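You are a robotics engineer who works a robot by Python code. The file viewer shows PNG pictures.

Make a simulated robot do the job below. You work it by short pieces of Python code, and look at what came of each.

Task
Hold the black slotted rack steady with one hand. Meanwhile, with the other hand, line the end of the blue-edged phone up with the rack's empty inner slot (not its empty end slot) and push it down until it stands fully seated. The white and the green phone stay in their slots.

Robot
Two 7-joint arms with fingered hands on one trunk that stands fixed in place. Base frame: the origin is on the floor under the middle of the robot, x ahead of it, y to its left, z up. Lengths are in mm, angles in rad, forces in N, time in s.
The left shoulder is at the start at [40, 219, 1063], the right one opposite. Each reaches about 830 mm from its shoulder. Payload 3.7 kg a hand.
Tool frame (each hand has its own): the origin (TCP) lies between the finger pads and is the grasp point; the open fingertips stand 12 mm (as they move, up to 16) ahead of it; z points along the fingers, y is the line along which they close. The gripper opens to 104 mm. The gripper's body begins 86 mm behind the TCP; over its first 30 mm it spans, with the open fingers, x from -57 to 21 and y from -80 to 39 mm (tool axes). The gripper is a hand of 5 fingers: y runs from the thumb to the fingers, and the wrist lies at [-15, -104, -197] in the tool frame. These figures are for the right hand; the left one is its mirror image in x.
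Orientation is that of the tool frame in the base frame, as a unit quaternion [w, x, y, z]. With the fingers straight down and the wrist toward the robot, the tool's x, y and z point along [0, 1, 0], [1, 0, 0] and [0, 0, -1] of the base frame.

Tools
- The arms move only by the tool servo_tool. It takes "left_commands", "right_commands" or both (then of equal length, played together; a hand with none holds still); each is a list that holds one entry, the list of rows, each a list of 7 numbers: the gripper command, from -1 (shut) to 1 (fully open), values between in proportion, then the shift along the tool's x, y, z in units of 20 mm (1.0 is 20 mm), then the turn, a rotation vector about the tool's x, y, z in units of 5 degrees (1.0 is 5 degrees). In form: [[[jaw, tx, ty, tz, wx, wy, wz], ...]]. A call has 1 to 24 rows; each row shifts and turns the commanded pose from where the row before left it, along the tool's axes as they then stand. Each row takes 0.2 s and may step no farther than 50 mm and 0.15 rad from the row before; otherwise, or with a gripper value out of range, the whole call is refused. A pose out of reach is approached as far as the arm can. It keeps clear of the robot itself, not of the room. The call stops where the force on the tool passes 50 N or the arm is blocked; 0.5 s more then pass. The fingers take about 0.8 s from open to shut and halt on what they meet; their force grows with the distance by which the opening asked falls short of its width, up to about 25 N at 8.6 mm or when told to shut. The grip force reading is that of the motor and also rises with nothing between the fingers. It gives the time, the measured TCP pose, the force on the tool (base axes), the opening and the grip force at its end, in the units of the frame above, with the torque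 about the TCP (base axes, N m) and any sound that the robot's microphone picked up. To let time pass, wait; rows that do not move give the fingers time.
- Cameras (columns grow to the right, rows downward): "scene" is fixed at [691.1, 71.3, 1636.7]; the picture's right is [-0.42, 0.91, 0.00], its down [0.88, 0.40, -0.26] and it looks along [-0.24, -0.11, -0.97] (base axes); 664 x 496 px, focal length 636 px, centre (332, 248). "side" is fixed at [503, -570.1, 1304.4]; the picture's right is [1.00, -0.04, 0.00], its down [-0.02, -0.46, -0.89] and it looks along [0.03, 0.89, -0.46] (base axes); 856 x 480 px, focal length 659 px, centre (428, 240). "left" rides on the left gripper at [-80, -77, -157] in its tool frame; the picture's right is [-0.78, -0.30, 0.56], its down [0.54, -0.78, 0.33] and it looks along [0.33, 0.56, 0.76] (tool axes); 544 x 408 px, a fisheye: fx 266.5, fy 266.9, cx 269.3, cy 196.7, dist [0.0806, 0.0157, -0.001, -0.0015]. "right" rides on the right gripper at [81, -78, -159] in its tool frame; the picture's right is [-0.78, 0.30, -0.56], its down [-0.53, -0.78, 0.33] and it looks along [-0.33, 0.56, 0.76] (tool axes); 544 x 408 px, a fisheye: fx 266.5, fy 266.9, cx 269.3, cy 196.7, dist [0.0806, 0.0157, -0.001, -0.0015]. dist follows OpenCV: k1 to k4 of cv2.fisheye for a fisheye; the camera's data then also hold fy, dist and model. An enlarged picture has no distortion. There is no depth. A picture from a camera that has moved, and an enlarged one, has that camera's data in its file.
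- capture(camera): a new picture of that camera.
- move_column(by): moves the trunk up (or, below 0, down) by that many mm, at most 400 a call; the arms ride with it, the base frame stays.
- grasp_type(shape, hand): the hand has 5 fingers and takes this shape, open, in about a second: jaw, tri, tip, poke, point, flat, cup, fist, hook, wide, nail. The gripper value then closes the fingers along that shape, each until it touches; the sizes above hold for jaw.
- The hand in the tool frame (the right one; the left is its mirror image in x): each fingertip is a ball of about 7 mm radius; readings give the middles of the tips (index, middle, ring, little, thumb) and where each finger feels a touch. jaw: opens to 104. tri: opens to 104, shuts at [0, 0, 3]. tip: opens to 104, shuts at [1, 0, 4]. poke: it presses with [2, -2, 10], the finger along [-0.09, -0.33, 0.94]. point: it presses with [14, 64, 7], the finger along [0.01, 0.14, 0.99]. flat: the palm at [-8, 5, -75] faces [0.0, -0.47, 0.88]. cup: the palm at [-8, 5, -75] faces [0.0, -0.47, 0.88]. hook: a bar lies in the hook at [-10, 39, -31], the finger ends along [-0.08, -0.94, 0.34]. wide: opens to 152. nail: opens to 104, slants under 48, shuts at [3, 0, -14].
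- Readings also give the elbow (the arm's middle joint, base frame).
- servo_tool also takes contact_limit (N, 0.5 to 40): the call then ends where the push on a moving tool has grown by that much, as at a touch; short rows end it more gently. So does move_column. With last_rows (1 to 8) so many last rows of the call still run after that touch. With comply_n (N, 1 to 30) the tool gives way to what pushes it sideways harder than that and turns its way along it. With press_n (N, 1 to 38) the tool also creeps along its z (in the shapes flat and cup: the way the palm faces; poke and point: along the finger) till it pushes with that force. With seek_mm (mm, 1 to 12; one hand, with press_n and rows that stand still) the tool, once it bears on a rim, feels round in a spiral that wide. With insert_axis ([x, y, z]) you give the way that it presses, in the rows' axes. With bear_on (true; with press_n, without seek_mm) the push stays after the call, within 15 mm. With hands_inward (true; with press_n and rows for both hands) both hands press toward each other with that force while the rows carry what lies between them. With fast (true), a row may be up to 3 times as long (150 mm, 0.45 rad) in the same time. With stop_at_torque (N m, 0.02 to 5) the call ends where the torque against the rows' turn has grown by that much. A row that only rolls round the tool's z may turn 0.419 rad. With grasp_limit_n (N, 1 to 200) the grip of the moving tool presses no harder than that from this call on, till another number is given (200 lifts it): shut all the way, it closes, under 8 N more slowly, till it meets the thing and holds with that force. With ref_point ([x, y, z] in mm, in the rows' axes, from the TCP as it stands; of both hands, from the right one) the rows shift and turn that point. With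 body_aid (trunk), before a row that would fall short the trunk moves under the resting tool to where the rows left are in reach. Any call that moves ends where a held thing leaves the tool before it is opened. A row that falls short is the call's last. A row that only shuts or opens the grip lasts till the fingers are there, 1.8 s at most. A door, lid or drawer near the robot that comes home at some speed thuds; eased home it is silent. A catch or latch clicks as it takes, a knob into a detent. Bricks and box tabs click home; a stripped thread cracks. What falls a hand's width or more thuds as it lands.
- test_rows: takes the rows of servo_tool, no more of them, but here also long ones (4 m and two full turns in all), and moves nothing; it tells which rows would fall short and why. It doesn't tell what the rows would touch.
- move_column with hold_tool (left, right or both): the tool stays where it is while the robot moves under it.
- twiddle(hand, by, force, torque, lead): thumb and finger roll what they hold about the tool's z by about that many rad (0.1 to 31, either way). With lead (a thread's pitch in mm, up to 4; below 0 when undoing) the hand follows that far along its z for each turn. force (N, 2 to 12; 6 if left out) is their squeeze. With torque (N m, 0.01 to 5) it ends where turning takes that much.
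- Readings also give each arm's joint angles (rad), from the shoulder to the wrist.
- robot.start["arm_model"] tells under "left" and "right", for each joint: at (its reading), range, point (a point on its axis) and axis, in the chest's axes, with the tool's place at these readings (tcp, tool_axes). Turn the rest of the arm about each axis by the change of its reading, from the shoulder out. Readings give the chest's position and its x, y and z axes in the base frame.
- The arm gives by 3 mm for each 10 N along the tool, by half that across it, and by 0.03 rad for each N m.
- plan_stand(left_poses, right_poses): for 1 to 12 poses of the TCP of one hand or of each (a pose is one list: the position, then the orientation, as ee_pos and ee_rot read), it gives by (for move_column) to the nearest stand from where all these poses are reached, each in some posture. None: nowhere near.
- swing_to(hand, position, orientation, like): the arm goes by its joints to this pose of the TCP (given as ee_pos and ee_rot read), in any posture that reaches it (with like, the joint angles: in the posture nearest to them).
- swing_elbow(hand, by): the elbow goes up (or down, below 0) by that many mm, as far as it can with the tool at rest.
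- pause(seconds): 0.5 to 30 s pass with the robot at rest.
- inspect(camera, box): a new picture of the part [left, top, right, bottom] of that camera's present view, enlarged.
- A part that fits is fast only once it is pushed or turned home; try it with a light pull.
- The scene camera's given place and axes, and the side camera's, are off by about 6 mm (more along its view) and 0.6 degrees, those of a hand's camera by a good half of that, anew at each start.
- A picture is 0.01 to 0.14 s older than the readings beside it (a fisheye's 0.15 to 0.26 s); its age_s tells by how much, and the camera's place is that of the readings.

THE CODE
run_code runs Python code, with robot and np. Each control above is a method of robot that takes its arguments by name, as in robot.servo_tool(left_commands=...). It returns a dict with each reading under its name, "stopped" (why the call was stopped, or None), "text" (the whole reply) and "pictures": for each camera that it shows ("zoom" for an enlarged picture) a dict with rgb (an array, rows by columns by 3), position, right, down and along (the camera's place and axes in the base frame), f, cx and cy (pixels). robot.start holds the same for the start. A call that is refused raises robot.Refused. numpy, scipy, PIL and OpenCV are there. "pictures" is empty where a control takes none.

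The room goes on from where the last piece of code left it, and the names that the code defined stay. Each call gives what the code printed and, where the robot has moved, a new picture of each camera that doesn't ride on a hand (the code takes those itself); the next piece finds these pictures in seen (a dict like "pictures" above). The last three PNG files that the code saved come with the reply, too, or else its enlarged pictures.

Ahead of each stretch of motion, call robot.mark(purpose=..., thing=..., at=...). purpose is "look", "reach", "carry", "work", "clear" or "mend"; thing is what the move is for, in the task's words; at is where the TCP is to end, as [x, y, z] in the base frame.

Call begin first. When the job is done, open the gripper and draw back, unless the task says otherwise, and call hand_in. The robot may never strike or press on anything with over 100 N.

Request:
begin()

```text
The code runs in /workdir/runs/start0.
time_s: 0.0
left_ee_pos: [390.1, 170.3, 1059.4]
left_ee_rot: [-0.001, 0.707, 0.707, -0.001]
left_ft_force: [-0.7, 0.2, 0.4]
left_ft_torque: [-0.02, 0.02, 0.0]
left_grip_width: 103.6
left_finger_force: 0.2
left_shape: jaw
left_fingertips: [[-5.5, 58.2, 4.0], [10.7, 58.9, 4.0], [28.0, 59.6, -0.4], [43.0, 57.4, -19.0], [-0.2, -59.6, 1.9]]
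left_joint angles: [1.667, 0.778, -0.883, 2.19, 1.401, -2.011, 1.241]
left_elbow: [273.7, 430.5, 1095.7]
right_ee_pos: [410.6, -116.2, 1096.3]
right_ee_rot: [-0.001, 0.707, 0.707, -0.001]
right_ft_force: [-0.6, -0.1, 0.1]
right_ft_torque: [-0.01, -0.01, 0.02]
right_grip_width: 103.7
right_finger_force: 0.0
right_shape: jaw
right_fingertips: [[6.6, 57.7, 2.1], [-11.9, 59.5, 4.6], [-27.7, 58.9, 0.4], [-43.6, 56.8, -19.3], [0.2, -58.6, 1.6]]
right_joint angles: [2.019, 0.668, -1.244, 2.007, -1.627, 1.819, -1.834]
right_elbow: [272.5, -398.9, 1181.1]
trunk travel left (down, up): [-300.0, 171.0]
chest position: [1.5, 0.0, 1062.0]
chest axes: [[1.0, -0.0002, -0.0014], [0.0002, 1.0, -0.0003], [0.0014, 0.0003, 1.0]]
at 0 s; pictures: scene, side
```

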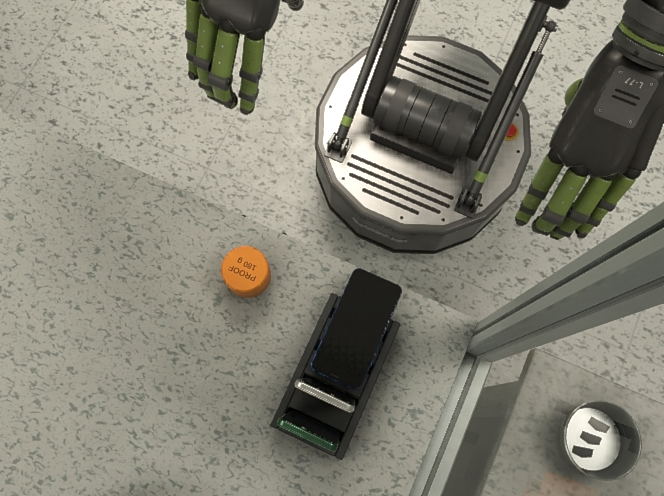

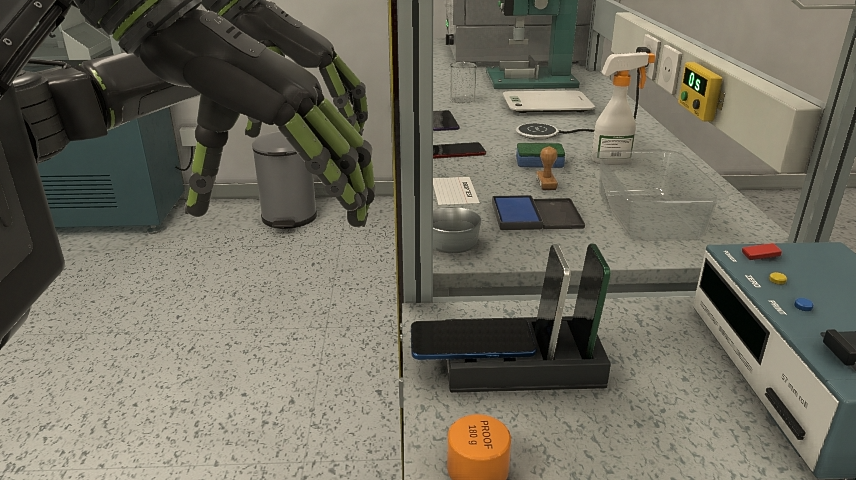

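```python
import json
from PIL import Image
print(robot.start.keys())
print(robot.start["arm_model"])
P0=robot.start["pictures"]
for k,v in P0.items():
    print(k,{a:b for a,b in v.items() if a!='rgb'})
z1=robot.inspect(camera="scene",box=[250,255,430,470])
z2=robot.inspect(camera="side",box=[395,225,635,405])
print(z1['text']); print({a:b for a,b in z1['pictures']['zoom'].items() if a!='rgb'})
print(z2['text']); print({a:b for a,b in z2['pictures']['zoom'].items() if a!='rgb'})
```

```text
dict_keys(['stopped', 'text', 'time_s', 'left_ee_pos', 'left_ee_rot', 'left_ft_force', 'left_ft_torque', 'left_grip_width', 'left_finger_force', 'left_shape', 'left_fingertips', 'left_joint angles', 'left_elbow', 'right_ee_pos', 'right_ee_rot', 'right_ft_force', 'right_ft_torque', 'right_grip_width', 'right_finger_force', 'right_shape', 'right_fingertips', 'right_joint angles', 'right_elbow', 'trunk travel left (down, up)', 'chest position', 'chest axes', 'pictures', 'arm_model'])
{'left': {'at': [1.66749, 0.77894, -0.88279, 2.19126, 1.40185, -2.01062, 1.24041], 'range': [[-1.15192, 2.96706], [-0.40143, 2.56563], [-2.56563, 2.56563], [0.03491, 2.51327], [-2.86234, 2.86234], [-2.00713, 2.00713], [-3.00197, 3.00197]], 'point': [[38.5, 150.3, 0.7], [38.5, 218.9, 0.7], [105.9, 285.7, 7.3], [272.7, 430.7, 36.6], [287.7, 355.5, 94.1], [283.1, 185.1, 196.9], [316.3, 185.1, 153.1]], 'axis': [[0.0, -1.0, -0.0003], [-0.0979, -0.0003, 0.9952], [-0.7082, -0.7025, -0.0699], [0.5196, -0.4517, -0.7253], [0.0229, 0.8559, -0.5167], [-0.7546, -0.3242, -0.5705], [-0.6031, 0.0002, 0.7977]], 'slides': [False, False, False, False, False, False, False], 'tcp': [387.9, 170.1, -0.1], 'tool_axes': [[0.0003, 1.0, 0.0], [1.0, -0.0003, 0.0016], [0.0016, 0.0, -1.0]]}, 'right': {'at': [2.01987, 0.66933, -1.2439,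 2.00748, -1.62717, 1.81933, -1.83521], 'range': [[-1.15192, 2.96706], [-0.40143, 2.56563], [-2.56563, 2.56563], [0.03491, 2.51327], [-2.86234, 2.86234], [-2.00713, 2.00713], [-3.00197, 3.00197]], 'point': [[38.5, -150.9, 0.6], [38.5, -219.4, 0.6], [105.7, -278.5, 33.1], [270.3, -401.4, 119.7], [291.4, -318.7, 163.3], [302.2, -132.5, 232.9], [335.4, -132.5, 189.0]], 'axis': [[0.0, -1.0, -0.0003], [0.4353, 0.0002, -0.9003], [0.7061, -0.6205, 0.3413], [-0.5916, -0.252, 0.7658], [0.0541, 0.9354, 0.3495], [-0.7699, 0.262, -0.582], [0.6031, 0.0003, -0.7977]], 'slides': [False, False, False, False, False, False, False], 'tcp': [407.0, -117.4, 35.8], 'tool_axes': [[0.0004, 1.0, 0.0006], [1.0, -0.0004, 0.0016], [0.0016, 0.0006, -1.0]]}}
scene {'position': array([ 691.1,   71.3, 1636.7]), 'right': array([-0.4178,  0.9085,  0.    ]), 'down': array([ 0.8769,  0.4033, -0.2614]), 'along': array([-0.2375, -0.1092, -0.9652]), 'f': 635.9, 'cx': 332.0, 'cy': 248.0, 'age_s': 0.072}
right {'position': array([ 332.6,  -35.8, 1254.8]), 'right': array([ 0.2945, -0.777 ,  0.5564]), 'down': array([-0.7779, -0.5332, -0.3327]), 'along': array([ 0.5551, -0.3349, -0.7614]), 'f': 266.5, 'cx': 269.3, 'cy': 196.7, 'fy': 266.9, 'dist': array([ 0.0806,  0.0157, -0.001 , -0.0015]), 'model': 'fisheye', 'age_s': 0.201}
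left {'position': array([ 314.4,   89.9, 1218. ]), 'right': array([-0.2978, -0.776 , -0.556 ]), 'down': array([-0.7761,  0.5359, -0.3325]), 'along': array([ 0.556 ,  0.3325, -0.7618]), 'f': 266.5, 'cx': 269.3, 'cy': 196.7, 'fy': 266.9, 'dist': array([ 0.0806,  0.0157, -0.001 , -0.0015]), 'model': 'fisheye', 'age_s': 0.173}
side {'position': array([ 503. , -570.1, 1304.4]), 'right': array([ 0.9994, -0.0357,  0.    ]), 'down': array([-0.0164, -0.46  , -0.8878]), 'along': array([ 0.0317,  0.8872, -0.4603]), 'f': 659.4, 'cx': 428.0, 'cy': 240.0, 'age_s': 0.088}
2.31 times; it has an f, cx and cy of its own
{'position': array([ 691.1,   71.3, 1636.7]), 'right': array([-0.4178,  0.9085,  0.    ]), 'down': array([ 0.8769,  0.4033, -0.2614]), 'along': array([-0.2375, -0.1092, -0.9652]), 'f': 1467.0, 'cx': 313.5, 'cy': -16.1, 'age_s': 0.072}
2.67 times; it has an f, cx and cy of its own
{'position': array([ 503. , -570.1, 1304.4]), 'right': array([ 0.9994, -0.0357,  0.    ]), 'down': array([-0.0164, -0.46  , -0.8878]), 'along': array([ 0.0317,  0.8872, -0.4603]), 'f': 1758.4, 'cx': 196.0, 'cy': 40.0, 'age_s': 0.088}
at 0 s; pictures: 002_zoom.png, 003_zoom.png
```

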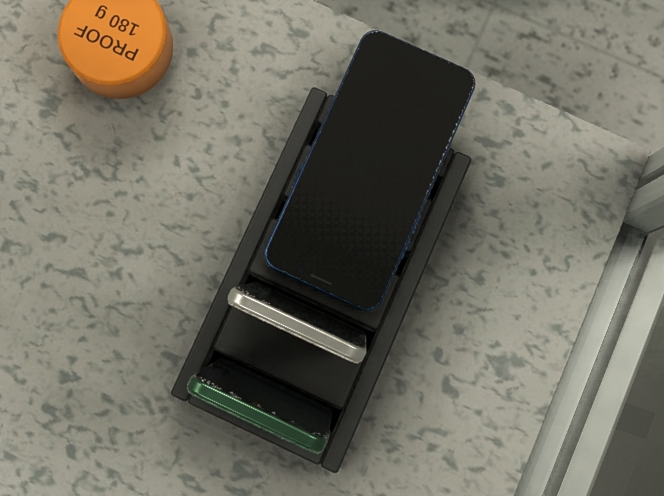

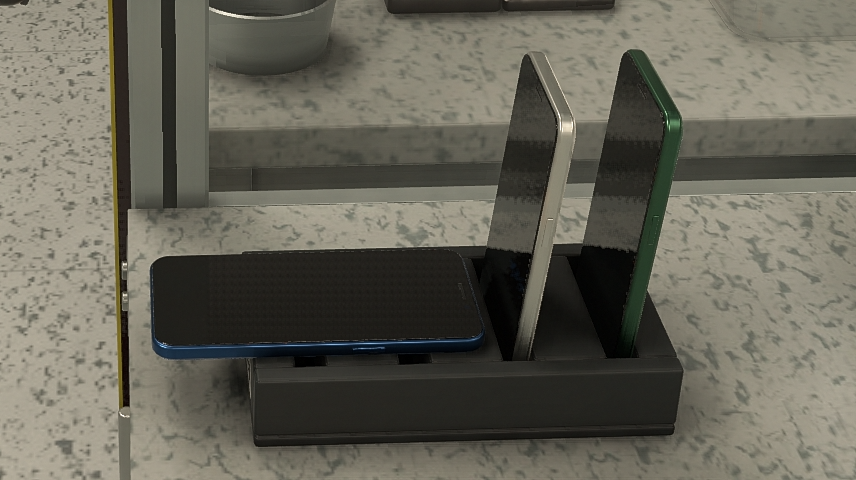

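```python
def save(p,name,scale=1,gamma=None):
    a=p['rgb']
    if gamma: a=(255*(a/255.)**gamma).astype(np.uint8)
    im=Image.fromarray(a)
    if scale!=1: im=im.resize((int(im.width*scale),int(im.height*scale)),Image.LANCZOS)
    im.save(name)
save(P0['left'],'l0.png',2,0.7); save(P0['right'],'r0.png',2,0.7)
z3=robot.inspect(camera="side",box=[400,300,545,400])['pictures']['zoom']
save(z3,'z3.png',1.5,0.55)
print({a:b for a,b in z3.items() if a!='rgb'}, z3['rgb'].shape)
```

```text
{'position': array([ 503. , -570.1, 1304.4]), 'right': array([ 0.9994, -0.0357,  0.    ]), 'down': array([-0.0164, -0.46  , -0.8878]), 'along': array([ 0.0317,  0.8872, -0.4603]), 'f': 3165.1, 'cx': 214.4, 'cy': -288.0, 'age_s': 0.088} (480, 856, 3)
at 0 s; pictures: l0.png, r0.png, z3.png
```

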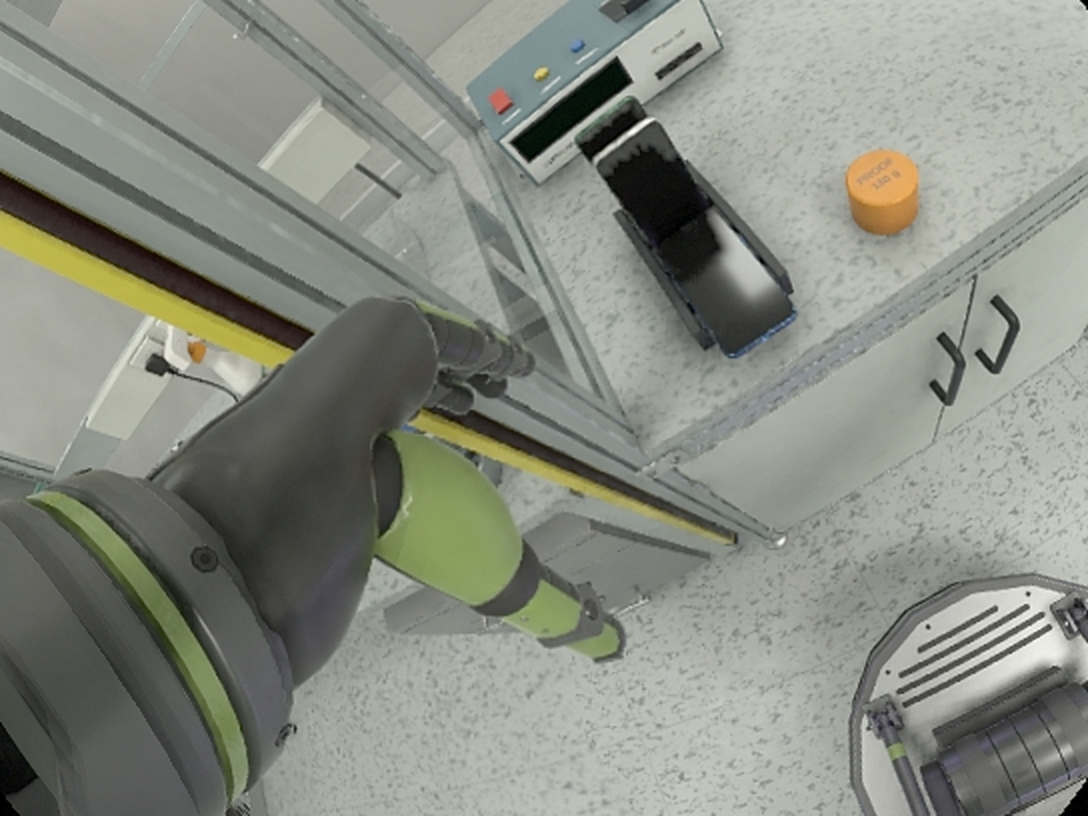

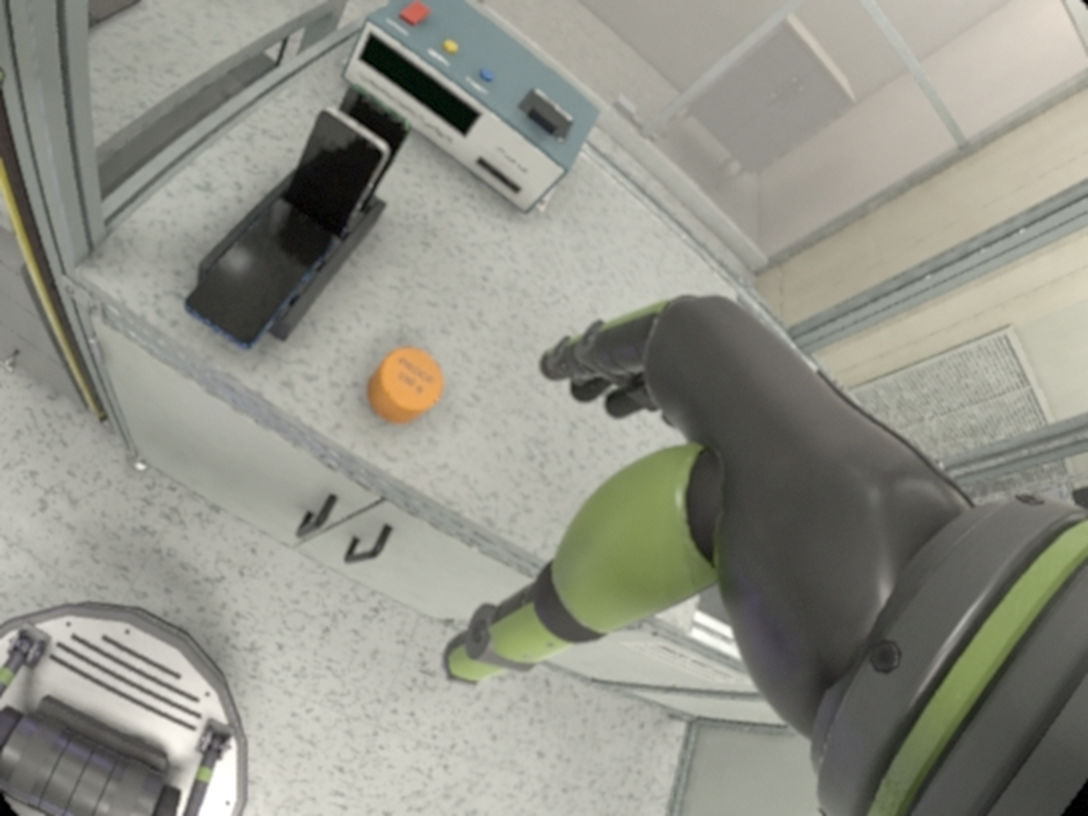

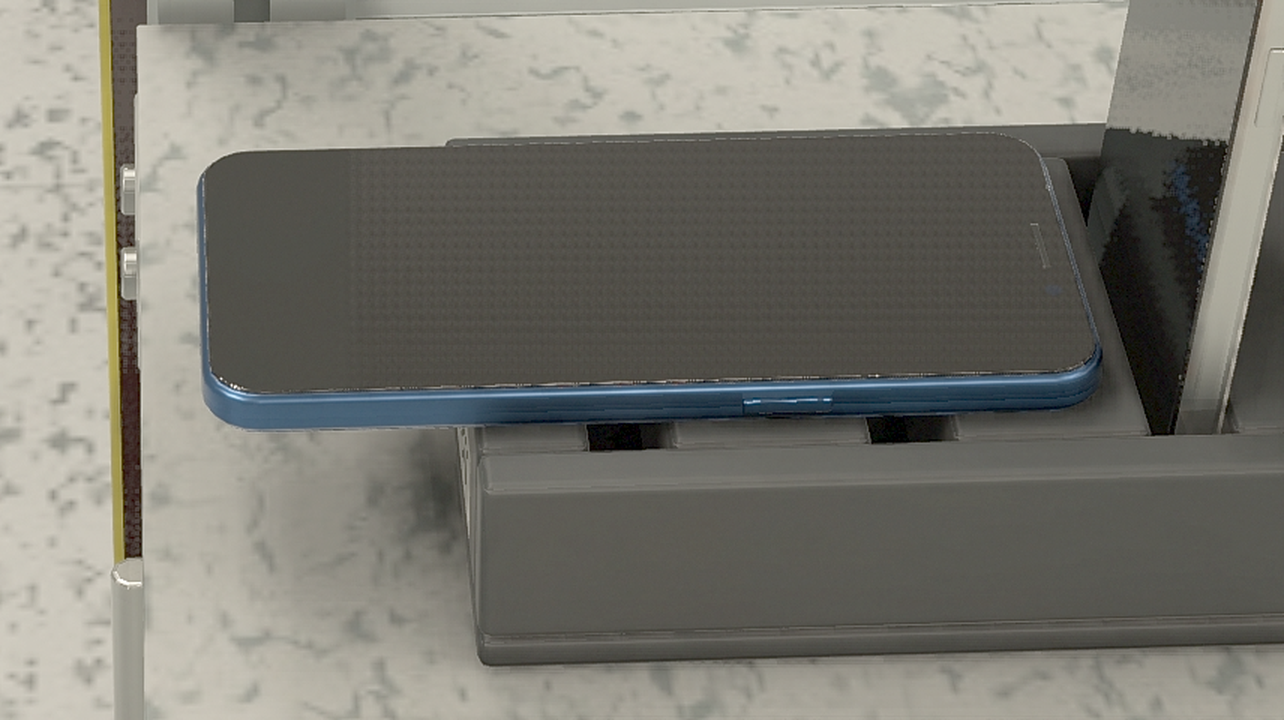

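```python
def Z(cam,box,name=None,scale=1.5,gamma=0.55):
    p=robot.inspect(camera=cam,box=box)['pictures']['zoom']
    if name: save(p,name,scale,gamma)
    return p
zs1=Z("scene",[295,260,415,370],'zs1.png',2)
zs2=Z("scene",[262,360,382,470],'zs2.png',2)
zd2=Z("side",[500,235,640,400],'zd2.png',2)
for p in (zs1,zs2,zd2): print(p['f'],p['cx'],p['cy'],p['rgb'].shape)
```

```text
2867.4 228.3 -54.1 (496, 664, 3)
2867.4 377.1 -505.0 (496, 664, 3)
1918.2 14.9 14.5 (480, 856, 3)
at 0 s; pictures: zs1.png, zs2.png, zd2.png
```

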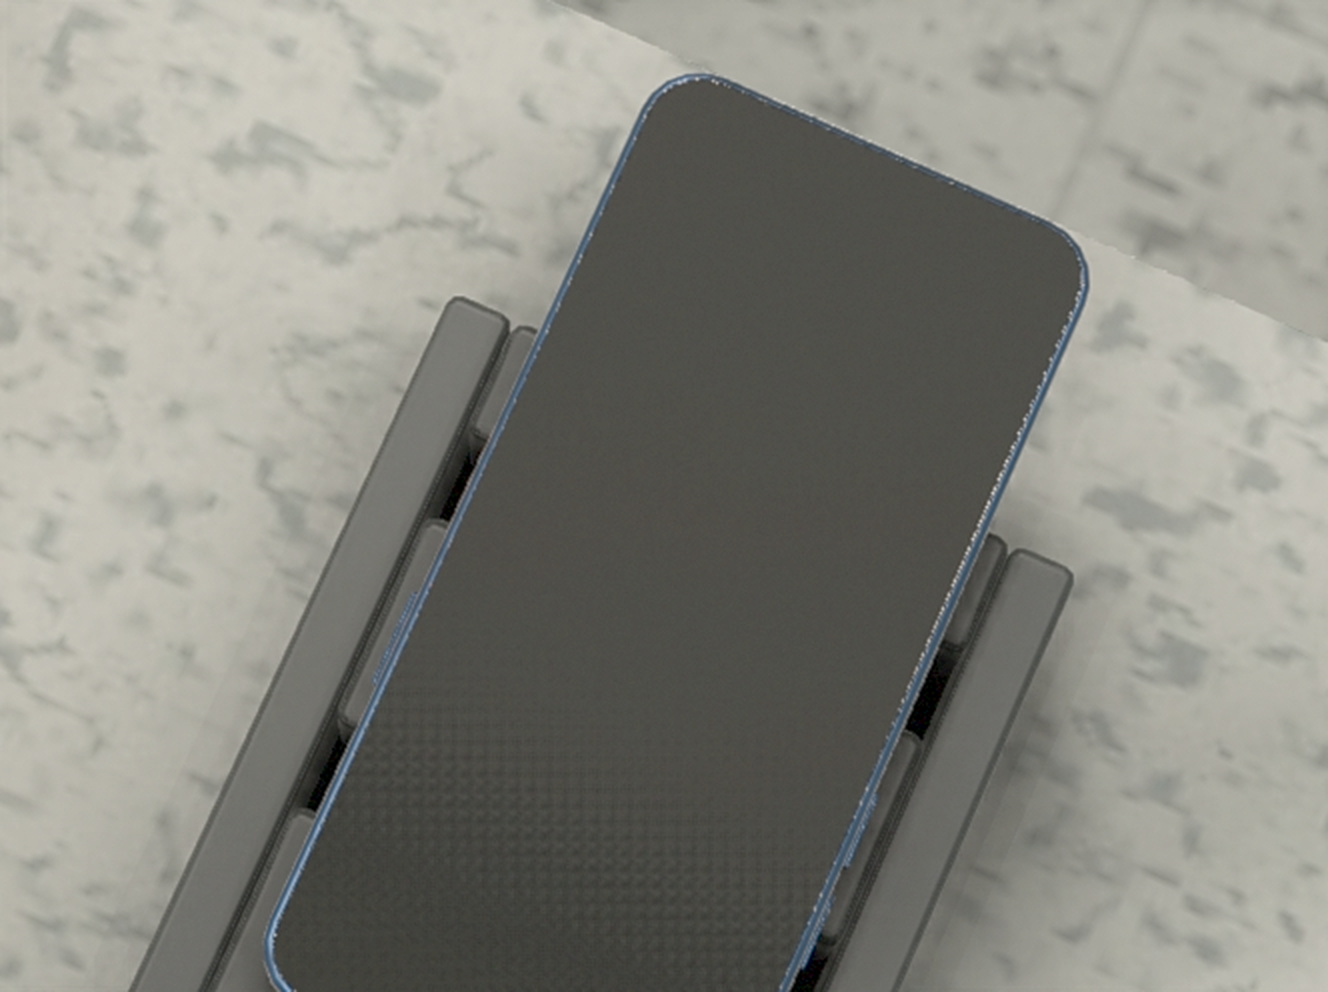

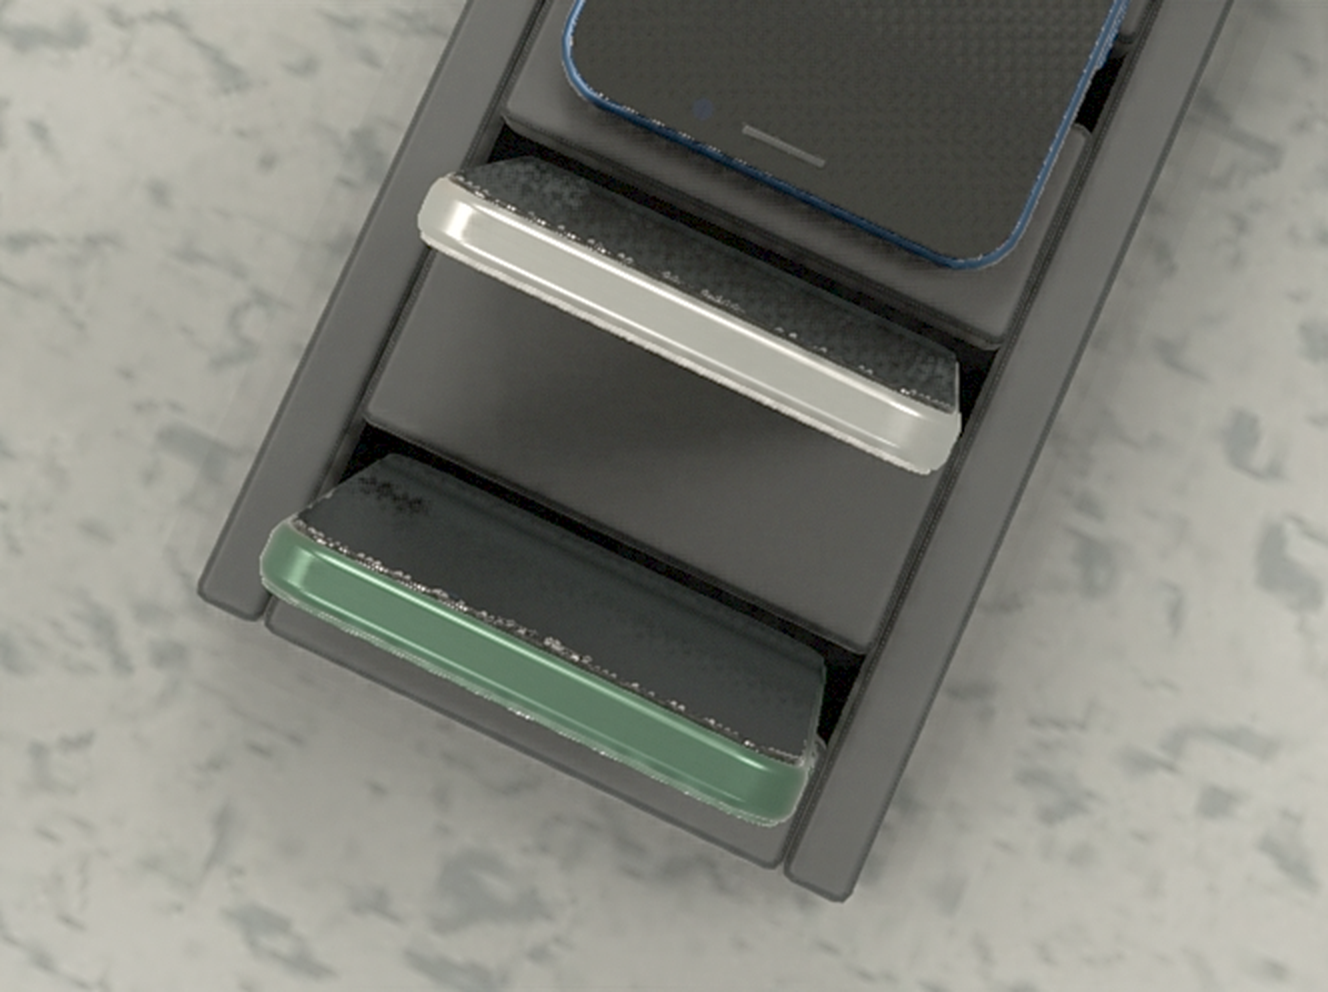

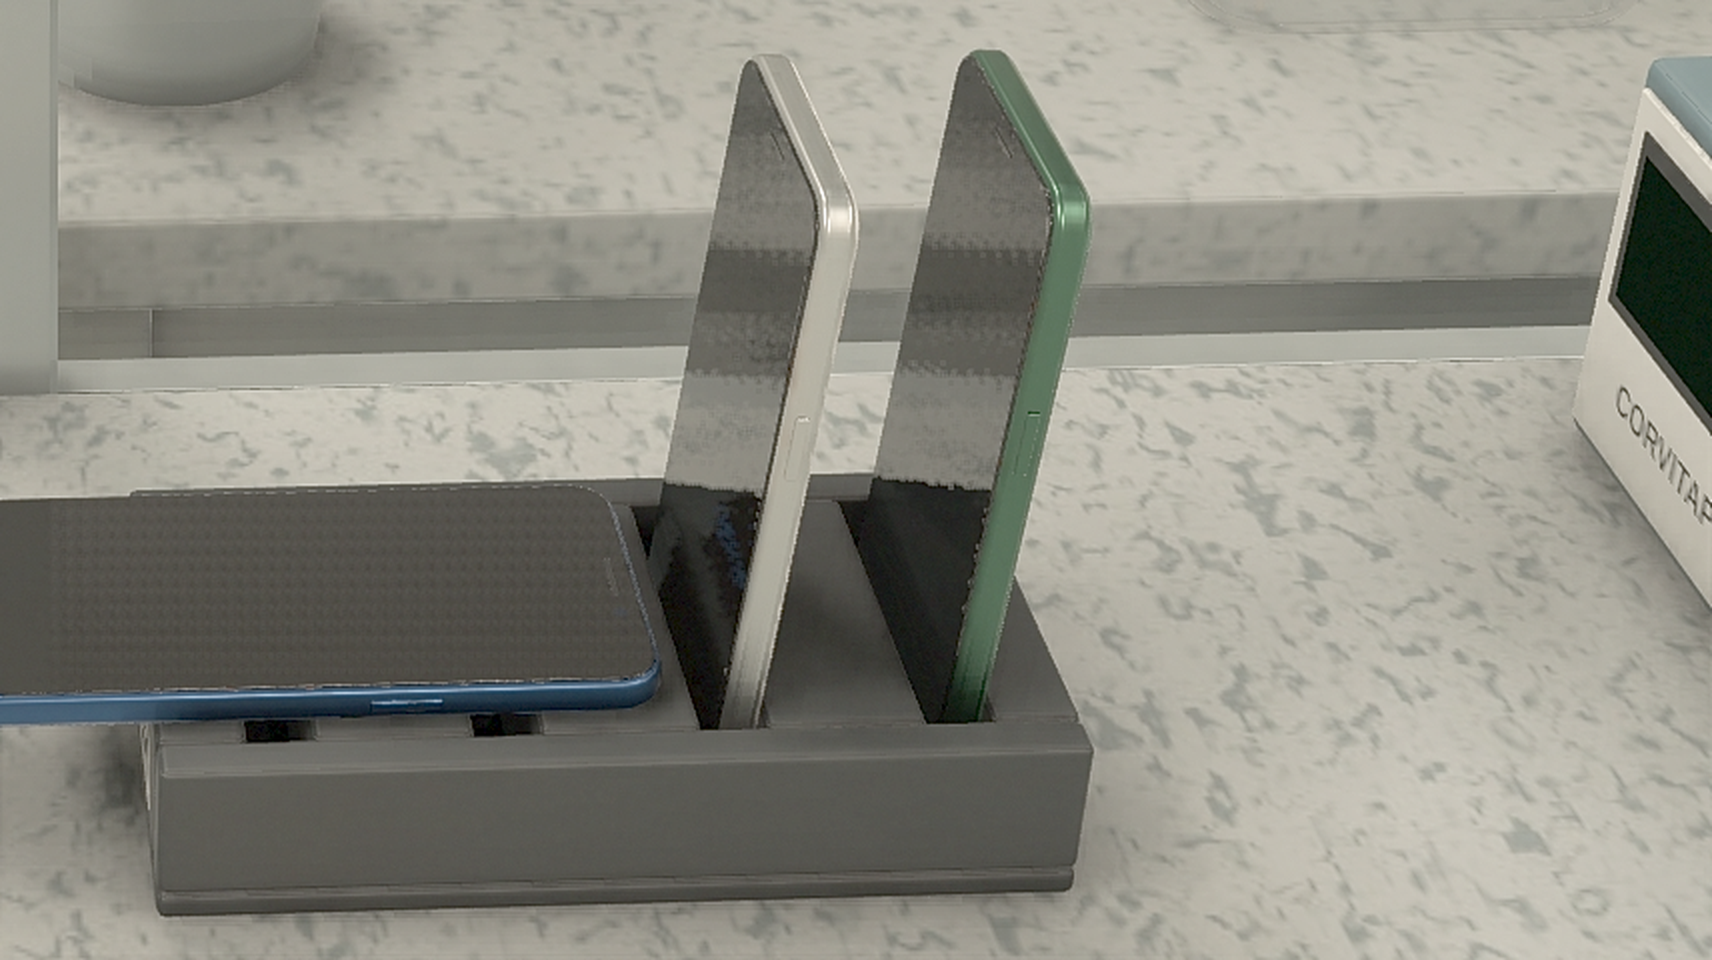

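```python
import cv2
def ray(p,u,v,s=1):
    u=(u+0.5)/s-0.5; v=(v+0.5)/s-0.5
    if p.get('model')=='fisheye':
        K=np.array([[p['f'],0,p['cx']],[0,p['fy'],p['cy']],[0,0,1.]])
        x,y=cv2.fisheye.undistortPoints(np.array([[[u,v]]],float),K,np.array(p['dist'],float))[0,0]
    else:
        x=(u-p['cx'])/p['f']; y=(v-p['cy'])/p['f']
    d=p['right']*x+p['down']*y+p['along']
    return np.array(p['position'],float),d/np.linalg.norm(d)
def tri(*rs):
    A=np.zeros((3,3));b=np.zeros(3)
    for o,d in rs:
        M=np.eye(3)-np.outer(d,d);A+=M;b+=M@o
    X=np.linalg.solve(A,b)
    return X.round(1),[round(float(np.linalg.norm(np.cross(X-o,d))),1) for o,d in rs]
def onz(r,z):
    o,d=r; return (o+d*(z-o[2])/d[2]).round(1)
def proj(p,X,s=1):
    X=np.atleast_2d(np.array(X,float))-p['position']
    c=np.stack([X@p['right'],X@p['down'],X@p['along']],1)
    if p.get('model')=='fisheye':
        r=np.hypot(c[:,0],c[:,1]);th=np.arctan2(r,c[:,2]);k=p['dist']
        td=th*(1+k[0]*th**2+k[1]*th**4+k[2]*th**6+k[3]*th**8)
        uv=np.stack([p['f']*td*c[:,0]/r+p['cx'],p['fy']*td*c[:,1]/r+p['cy']],1)
    else:
        uv=np.stack([p['f']*c[:,0]/c[:,2]+p['cx'],p['f']*c[:,1]/c[:,2]+p['cy']],1)
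    return (uv+0.5)*s-0.5
print('rack near right top',tri(ray(zs1,450,293,2),ray(zd2,160,775,2)))
print('rack far right top',tri(ray(zs2,196,594,2),ray(zd2,1093,750,2)))
print('rack near left top',tri(ray(zs1,1076,571,2),ray(zd2,130,491,2)))
print('speaker',tri(ray(zs2,783,146,2),ray(z3,1040,245,1.5)))
print('slot2 near right',tri(ray(zs1,338,722,2),ray(zd2,474,735,2)))
print('slot2 far right',tri(ray(zs1,296,808,2),ray(zd2,545,733,2)))
print('white top mid',tri(ray(zs2,680,330,2),ray(zd2,806,120,2)))
print('green top mid',tri(ray(zs2,530,678,2),ray(zd2,1030,115,2)))
print('orange',tri(ray(P0['scene'],246,269),ray(P0['side'],479,435),ray(P0['left'],883,178,2),ray(P0['right'],412,376,2)))
zl=Z("left",[270,35,410,190],'zl.png',2.5); zr=Z("right",[80,35,220,185],'zr.png',2.5)
```

```text
rack near right top (array([549. ,   5.5, 846.8]), [1.0, 1.0])
rack far right top (array([727. ,   7. , 846.7]), [1.0, 1.0])
rack near left top (array([548.6, 100.4, 846.6]), [0.7, 0.7])
speaker (array([641.9,  53.5, 855.8]), [1.0, 1.0])
slot2 near right (array([609.9,  16.5, 846. ]), [0.9, 0.9])
slot2 far right (array([623.2,  16.3, 846.4]), [0.6, 0.6])
white top mid (array([671.9,  53.9, 958.7]), [1.3, 1.3])
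green top mid (array([714.1,  54.6, 958.6]), [1.0, 1.0])
orange (array([568.3, -98.2, 847.3]), [7.7, 1.0, 4.3, 3.1])
at 0 s; pictures: zl.png, zr.png
```

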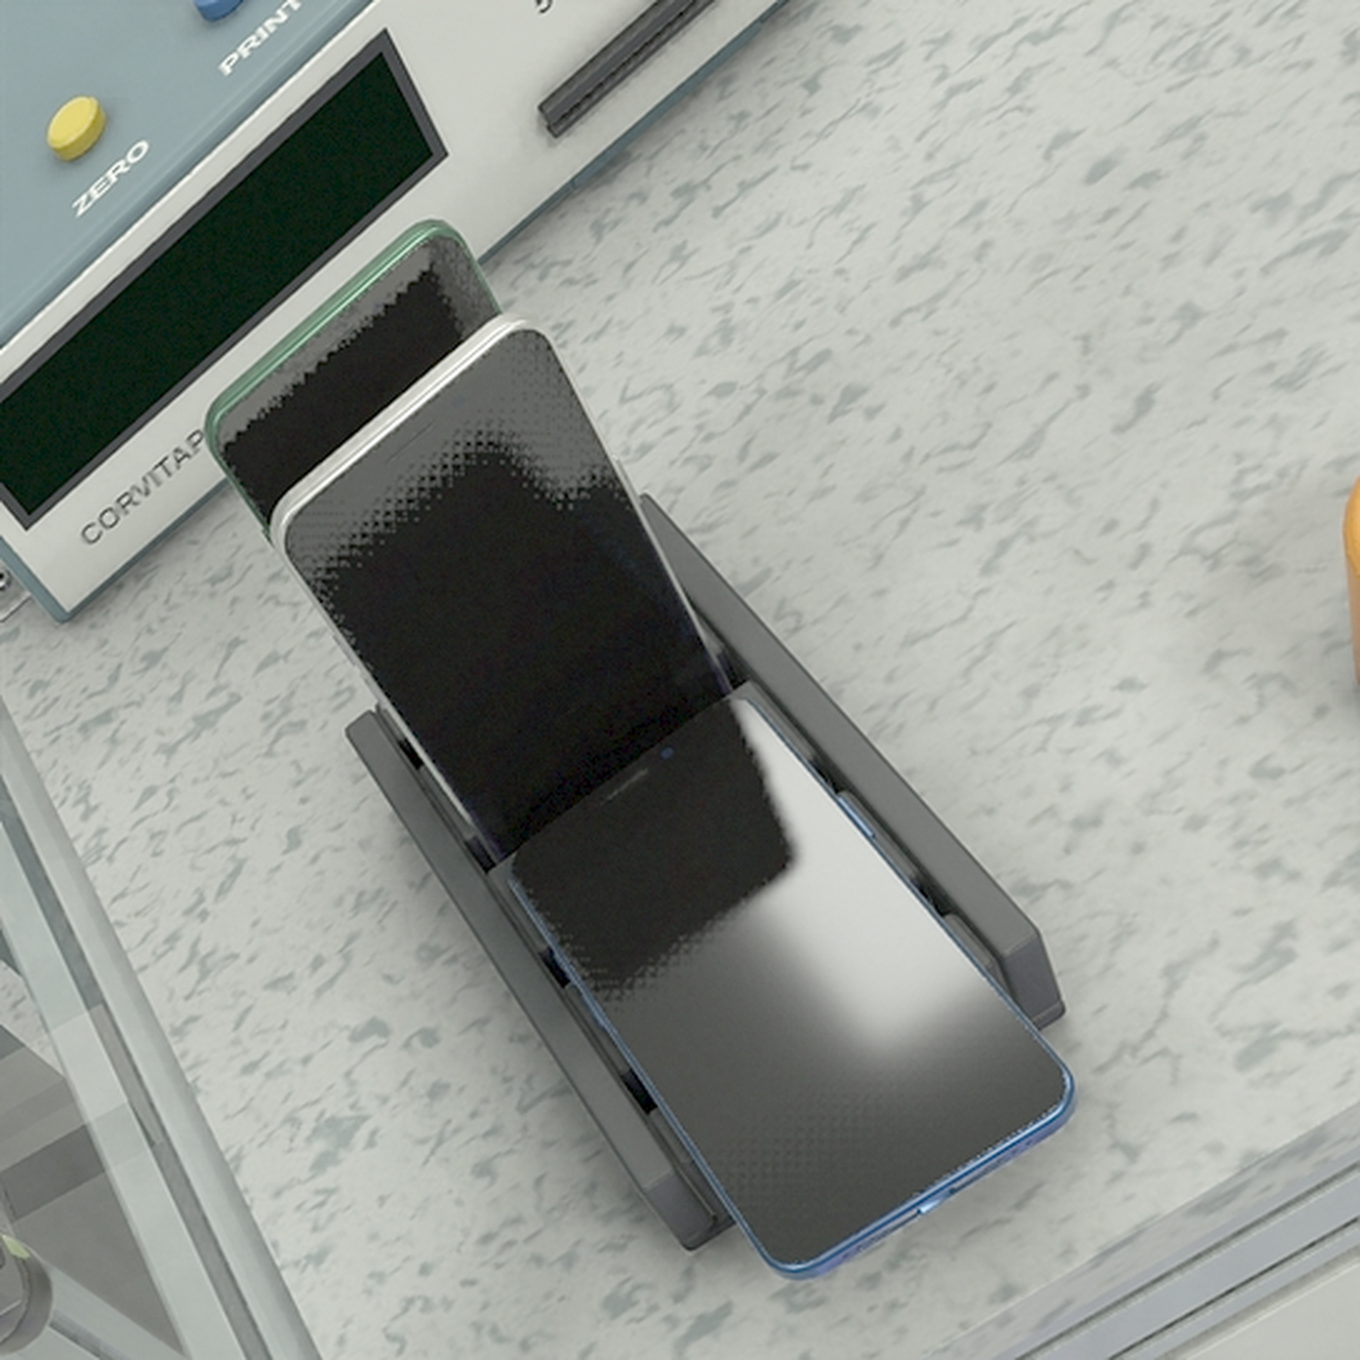

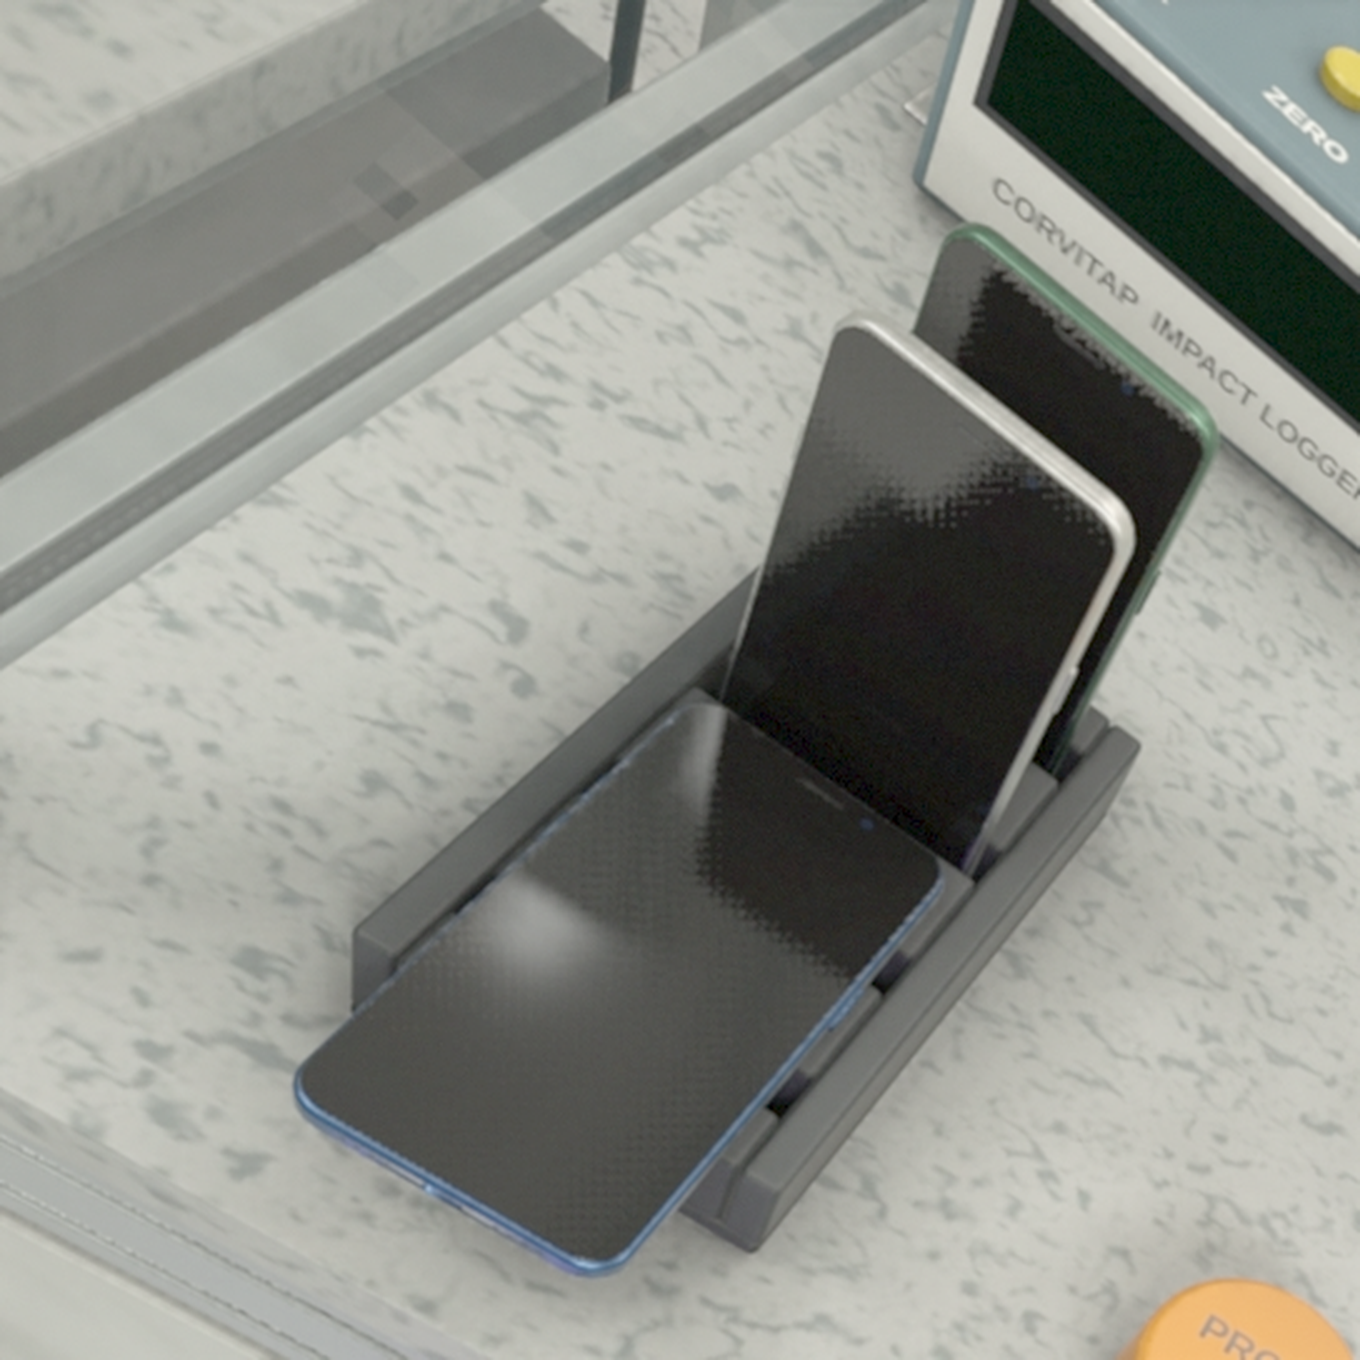

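```python
from scipy.optimize import least_squares
from scipy.spatial.transform import Rotation as Rot
obs={
'A':[('scene',zs1,450,293,2),('side',zd2,160,775,2),('left',zl,1038,935,2.5),('right',zr,776,1190,2.5)],
'B':[('scene',zs1,1076,571,2),('side',zd2,130,491,2),('left',zl,642,1190,2.5),('right',zr,353,930,2.5)],
'C':[('scene',zs2,196,594,2),('side',zd2,1093,750,2),('left',zl,648,493,2.5),('right',zr,1141,745,2.5)],
'D':[('scene',zs2,848,903,2),('left',zl,345,728,2.5)],
'spk':[('scene',zs2,783,146,2),('side',z3,1040,245,1.5),('left',zl,627,785,2.5),('right',zr,820,793,2.5)],
'cam':[('scene',zs2,704,109,2),('side',z3,1053,290,1.5),('left',zl,667,752,2.5),('right',zr,867,825,2.5)],
'Abot':[('side',zd2,158,913,2),('left',zl,1066,1016,2.5),('right',zr,756,1253,2.5)],
'wspk':[('side',zd2,778,148,2),('left',zl,398,450,2.5)],
'logger':[('side',zd2,1575,420,2),('left',zl,66,612,2.5),('right',zr,925,182,2.5)],
'disp':[('side',zd2,1609,303,2),('left',zl,25,529,2.5),('right',zr,975,102,2.5)],
}
for k,v in obs.items():
    print(k,tri(*[ray(p,u,w,s) for c,p,u,w,s in v]))
cams=['scene','side','left','right']
def corr(p,e):
    q=dict(p);R=Rot.from_rotvec(e[3:]).as_matrix()
    q['position']=p['position']+e[:3]
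    for k in('right','down','along'): q[k]=R@p[k]
    return q
def ba(obs):
    keys=list(obs)
    X0=np.array([tri(*[ray(p,u,w,s) for c,p,u,w,s in obs[k]])[0] for k in keys])
    def f(x):
        E=x[:24].reshape(4,6);X=x[24:].reshape(-1,3);r=[]
        for i,c in enumerate(cams):
            s=1 if i<2 else .55
            r+=list(E[i,:3]/(4*s))+list(E[i,3:]/(0.007*s))
        for j,k in enumerate(keys):
            for c,p,u,w,s in obs[k]:
                o,d=ray(corr(p,E[cams.index(c)]),u,w,s)
                r+=list(np.cross(X[j]-o,d)/0.5)
        return np.array(r)
    so=least_squares(f,np.r_[np.zeros(24),X0.ravel()],x_scale=np.r_[np.tile([1,1,1,.002,.002,.002],4),np.ones(X0.size)])
    cov=np.linalg.inv(so.jac.T@so.jac)
    print('cost',so.cost,'sd',np.sqrt(np.diag(cov))[24:27])
    return dict(zip(cams,so.x[:24].reshape(4,6))),dict(zip(keys,so.x[24:].reshape(-1,3)))
E,XX=ba(obs)
np.set_printoptions(precision=3,suppress=True,linewidth=150)
print(E);print(XX)
```

```text
A (array([548.5,  12.4, 841.2]), [7.6, 0.4, 4.6, 3.1])
B (array([547.8, 105.2, 843.4]), [4.8, 0.5, 2.5, 2.8])
C (array([726.9,  12.4, 838.8]), [6.5, 3.4, 3.9, 2.7])
D (array([727.7, 104.7, 835.3]), [2.8, 2.8])
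spk (array([641.1,  58.9, 849.7]), [6.0, 2.4, 3.0, 2.9])
cam (array([641.4,  47.3, 849.5]), [6.0, 2.0, 3.3, 2.6])
Abot (array([549.2,  15.5, 805.1]), [0.3, 1.2, 1.2])
wspk (array([667.5,  65.1, 944.6]), [2.3, 2.3])
logger (array([886.2, 164.7, 811.5]), [3.2, 3.6, 0.7])
disp (array([884.1, 157.1, 847.4]), [3.7, 4.1, 0.5])
cost 19.98022787227685 sd [2.24734499 1.85688095 3.69148701]
{'scene': array([ 2.101,  2.589, -5.114,  0.007, -0.007, -0.008]), 'side': array([ 0.569, -1.207, -5.586, -0.003, -0.001, -0.008]), 'left': array([-4.446,  0.246,  3.645, -0.001, -0.004,  0.003]), 'right': array([ 3.638, -0.664, -0.408, -0.003,  0.002, -0.   ])}
{'A': array([555.013,  14.158, 830.576]), 'B': array([555.208, 109.316, 830.989]), 'C': array([735.408,  13.576, 830.087]), 'D': array([735.387, 109.171, 830.567]), 'spk': array([649.256,  61.314, 839.628]), 'cam': array([649.429,  49.425, 839.683]), 'Abot': array([555.048,  13.927, 796.371]), 'wspk': array([675.649,  64.392, 937.534]), 'logger': array([899.123, 166.985, 801.52 ]), 'disp': array([896.745, 159.176, 838.268])}
at 0 s; pictures: none, as the robot has not moved
```

```python
from PIL import ImageDraw
def RR(q): return Rot.from_quat([q[1],q[2],q[3],q[0]]).as_matrix()
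def pose(r,h): return np.array(r[h+'_ee_pos'],float),RR(r[h+'_ee_rot'])
def tips(r,h):
    p,R=pose(r,h); return p+np.array(r[h+'_fingertips'])@R.T
def draw(p,name,pts=(),s=2,gamma=0.6,rad=None,lines=()):
    a=(255*(p['rgb']/255.)**gamma).astype(np.uint8)
    im=Image.fromarray(a);im=im.resize((int(im.width*s),int(im.height*s)),Image.LANCZOS);d=ImageDraw.Draw(im)
    for X in pts:
        u,v=proj(p,X,s)[0]
        d.line([u-4,v,u+4,v],fill='red');d.line([u,v-4,u,v+4],fill='red')
        if rad:
            r=rad*p['f']*s/((np.array(X)-p['position'])@p['along']);d.ellipse([u-r,v-r,u+r,v+r],outline='red')
    for L in lines:
        uv=proj(p,L,s); d.line([tuple(x) for x in uv],fill='cyan')
    im.save(name)
S0=robot.start
T0=np.vstack([tips(S0,'right'),tips(S0,'left')]);print(T0)
h1=Z("side",[120,0,420,240]);h2=Z("scene",[170,0,290,125]);h3=Z("scene",[505,130,645,250])
draw(h1,'h1.png',T0,2,rad=7);draw(h2,'h2.png',T0,2,rad=7);draw(h3,'h3.png',T0,2,rad=7)
```

```text
[[ 468.294 -109.6   1094.037]
 [ 470.087 -128.1   1091.532]
 [ 469.499 -143.9   1095.733]
 [ 467.454 -159.8   1115.439]
 [ 351.996 -116.    1094.866]
 [ 448.288  164.8   1055.235]
 [ 448.988  181.    1055.233]
 [ 449.701  198.3   1059.631]
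 [ 447.554  213.3   1078.238]
 [ 330.495  170.1   1057.669]]
at 0 s; pictures: h1.png, h2.png, h3.png
```

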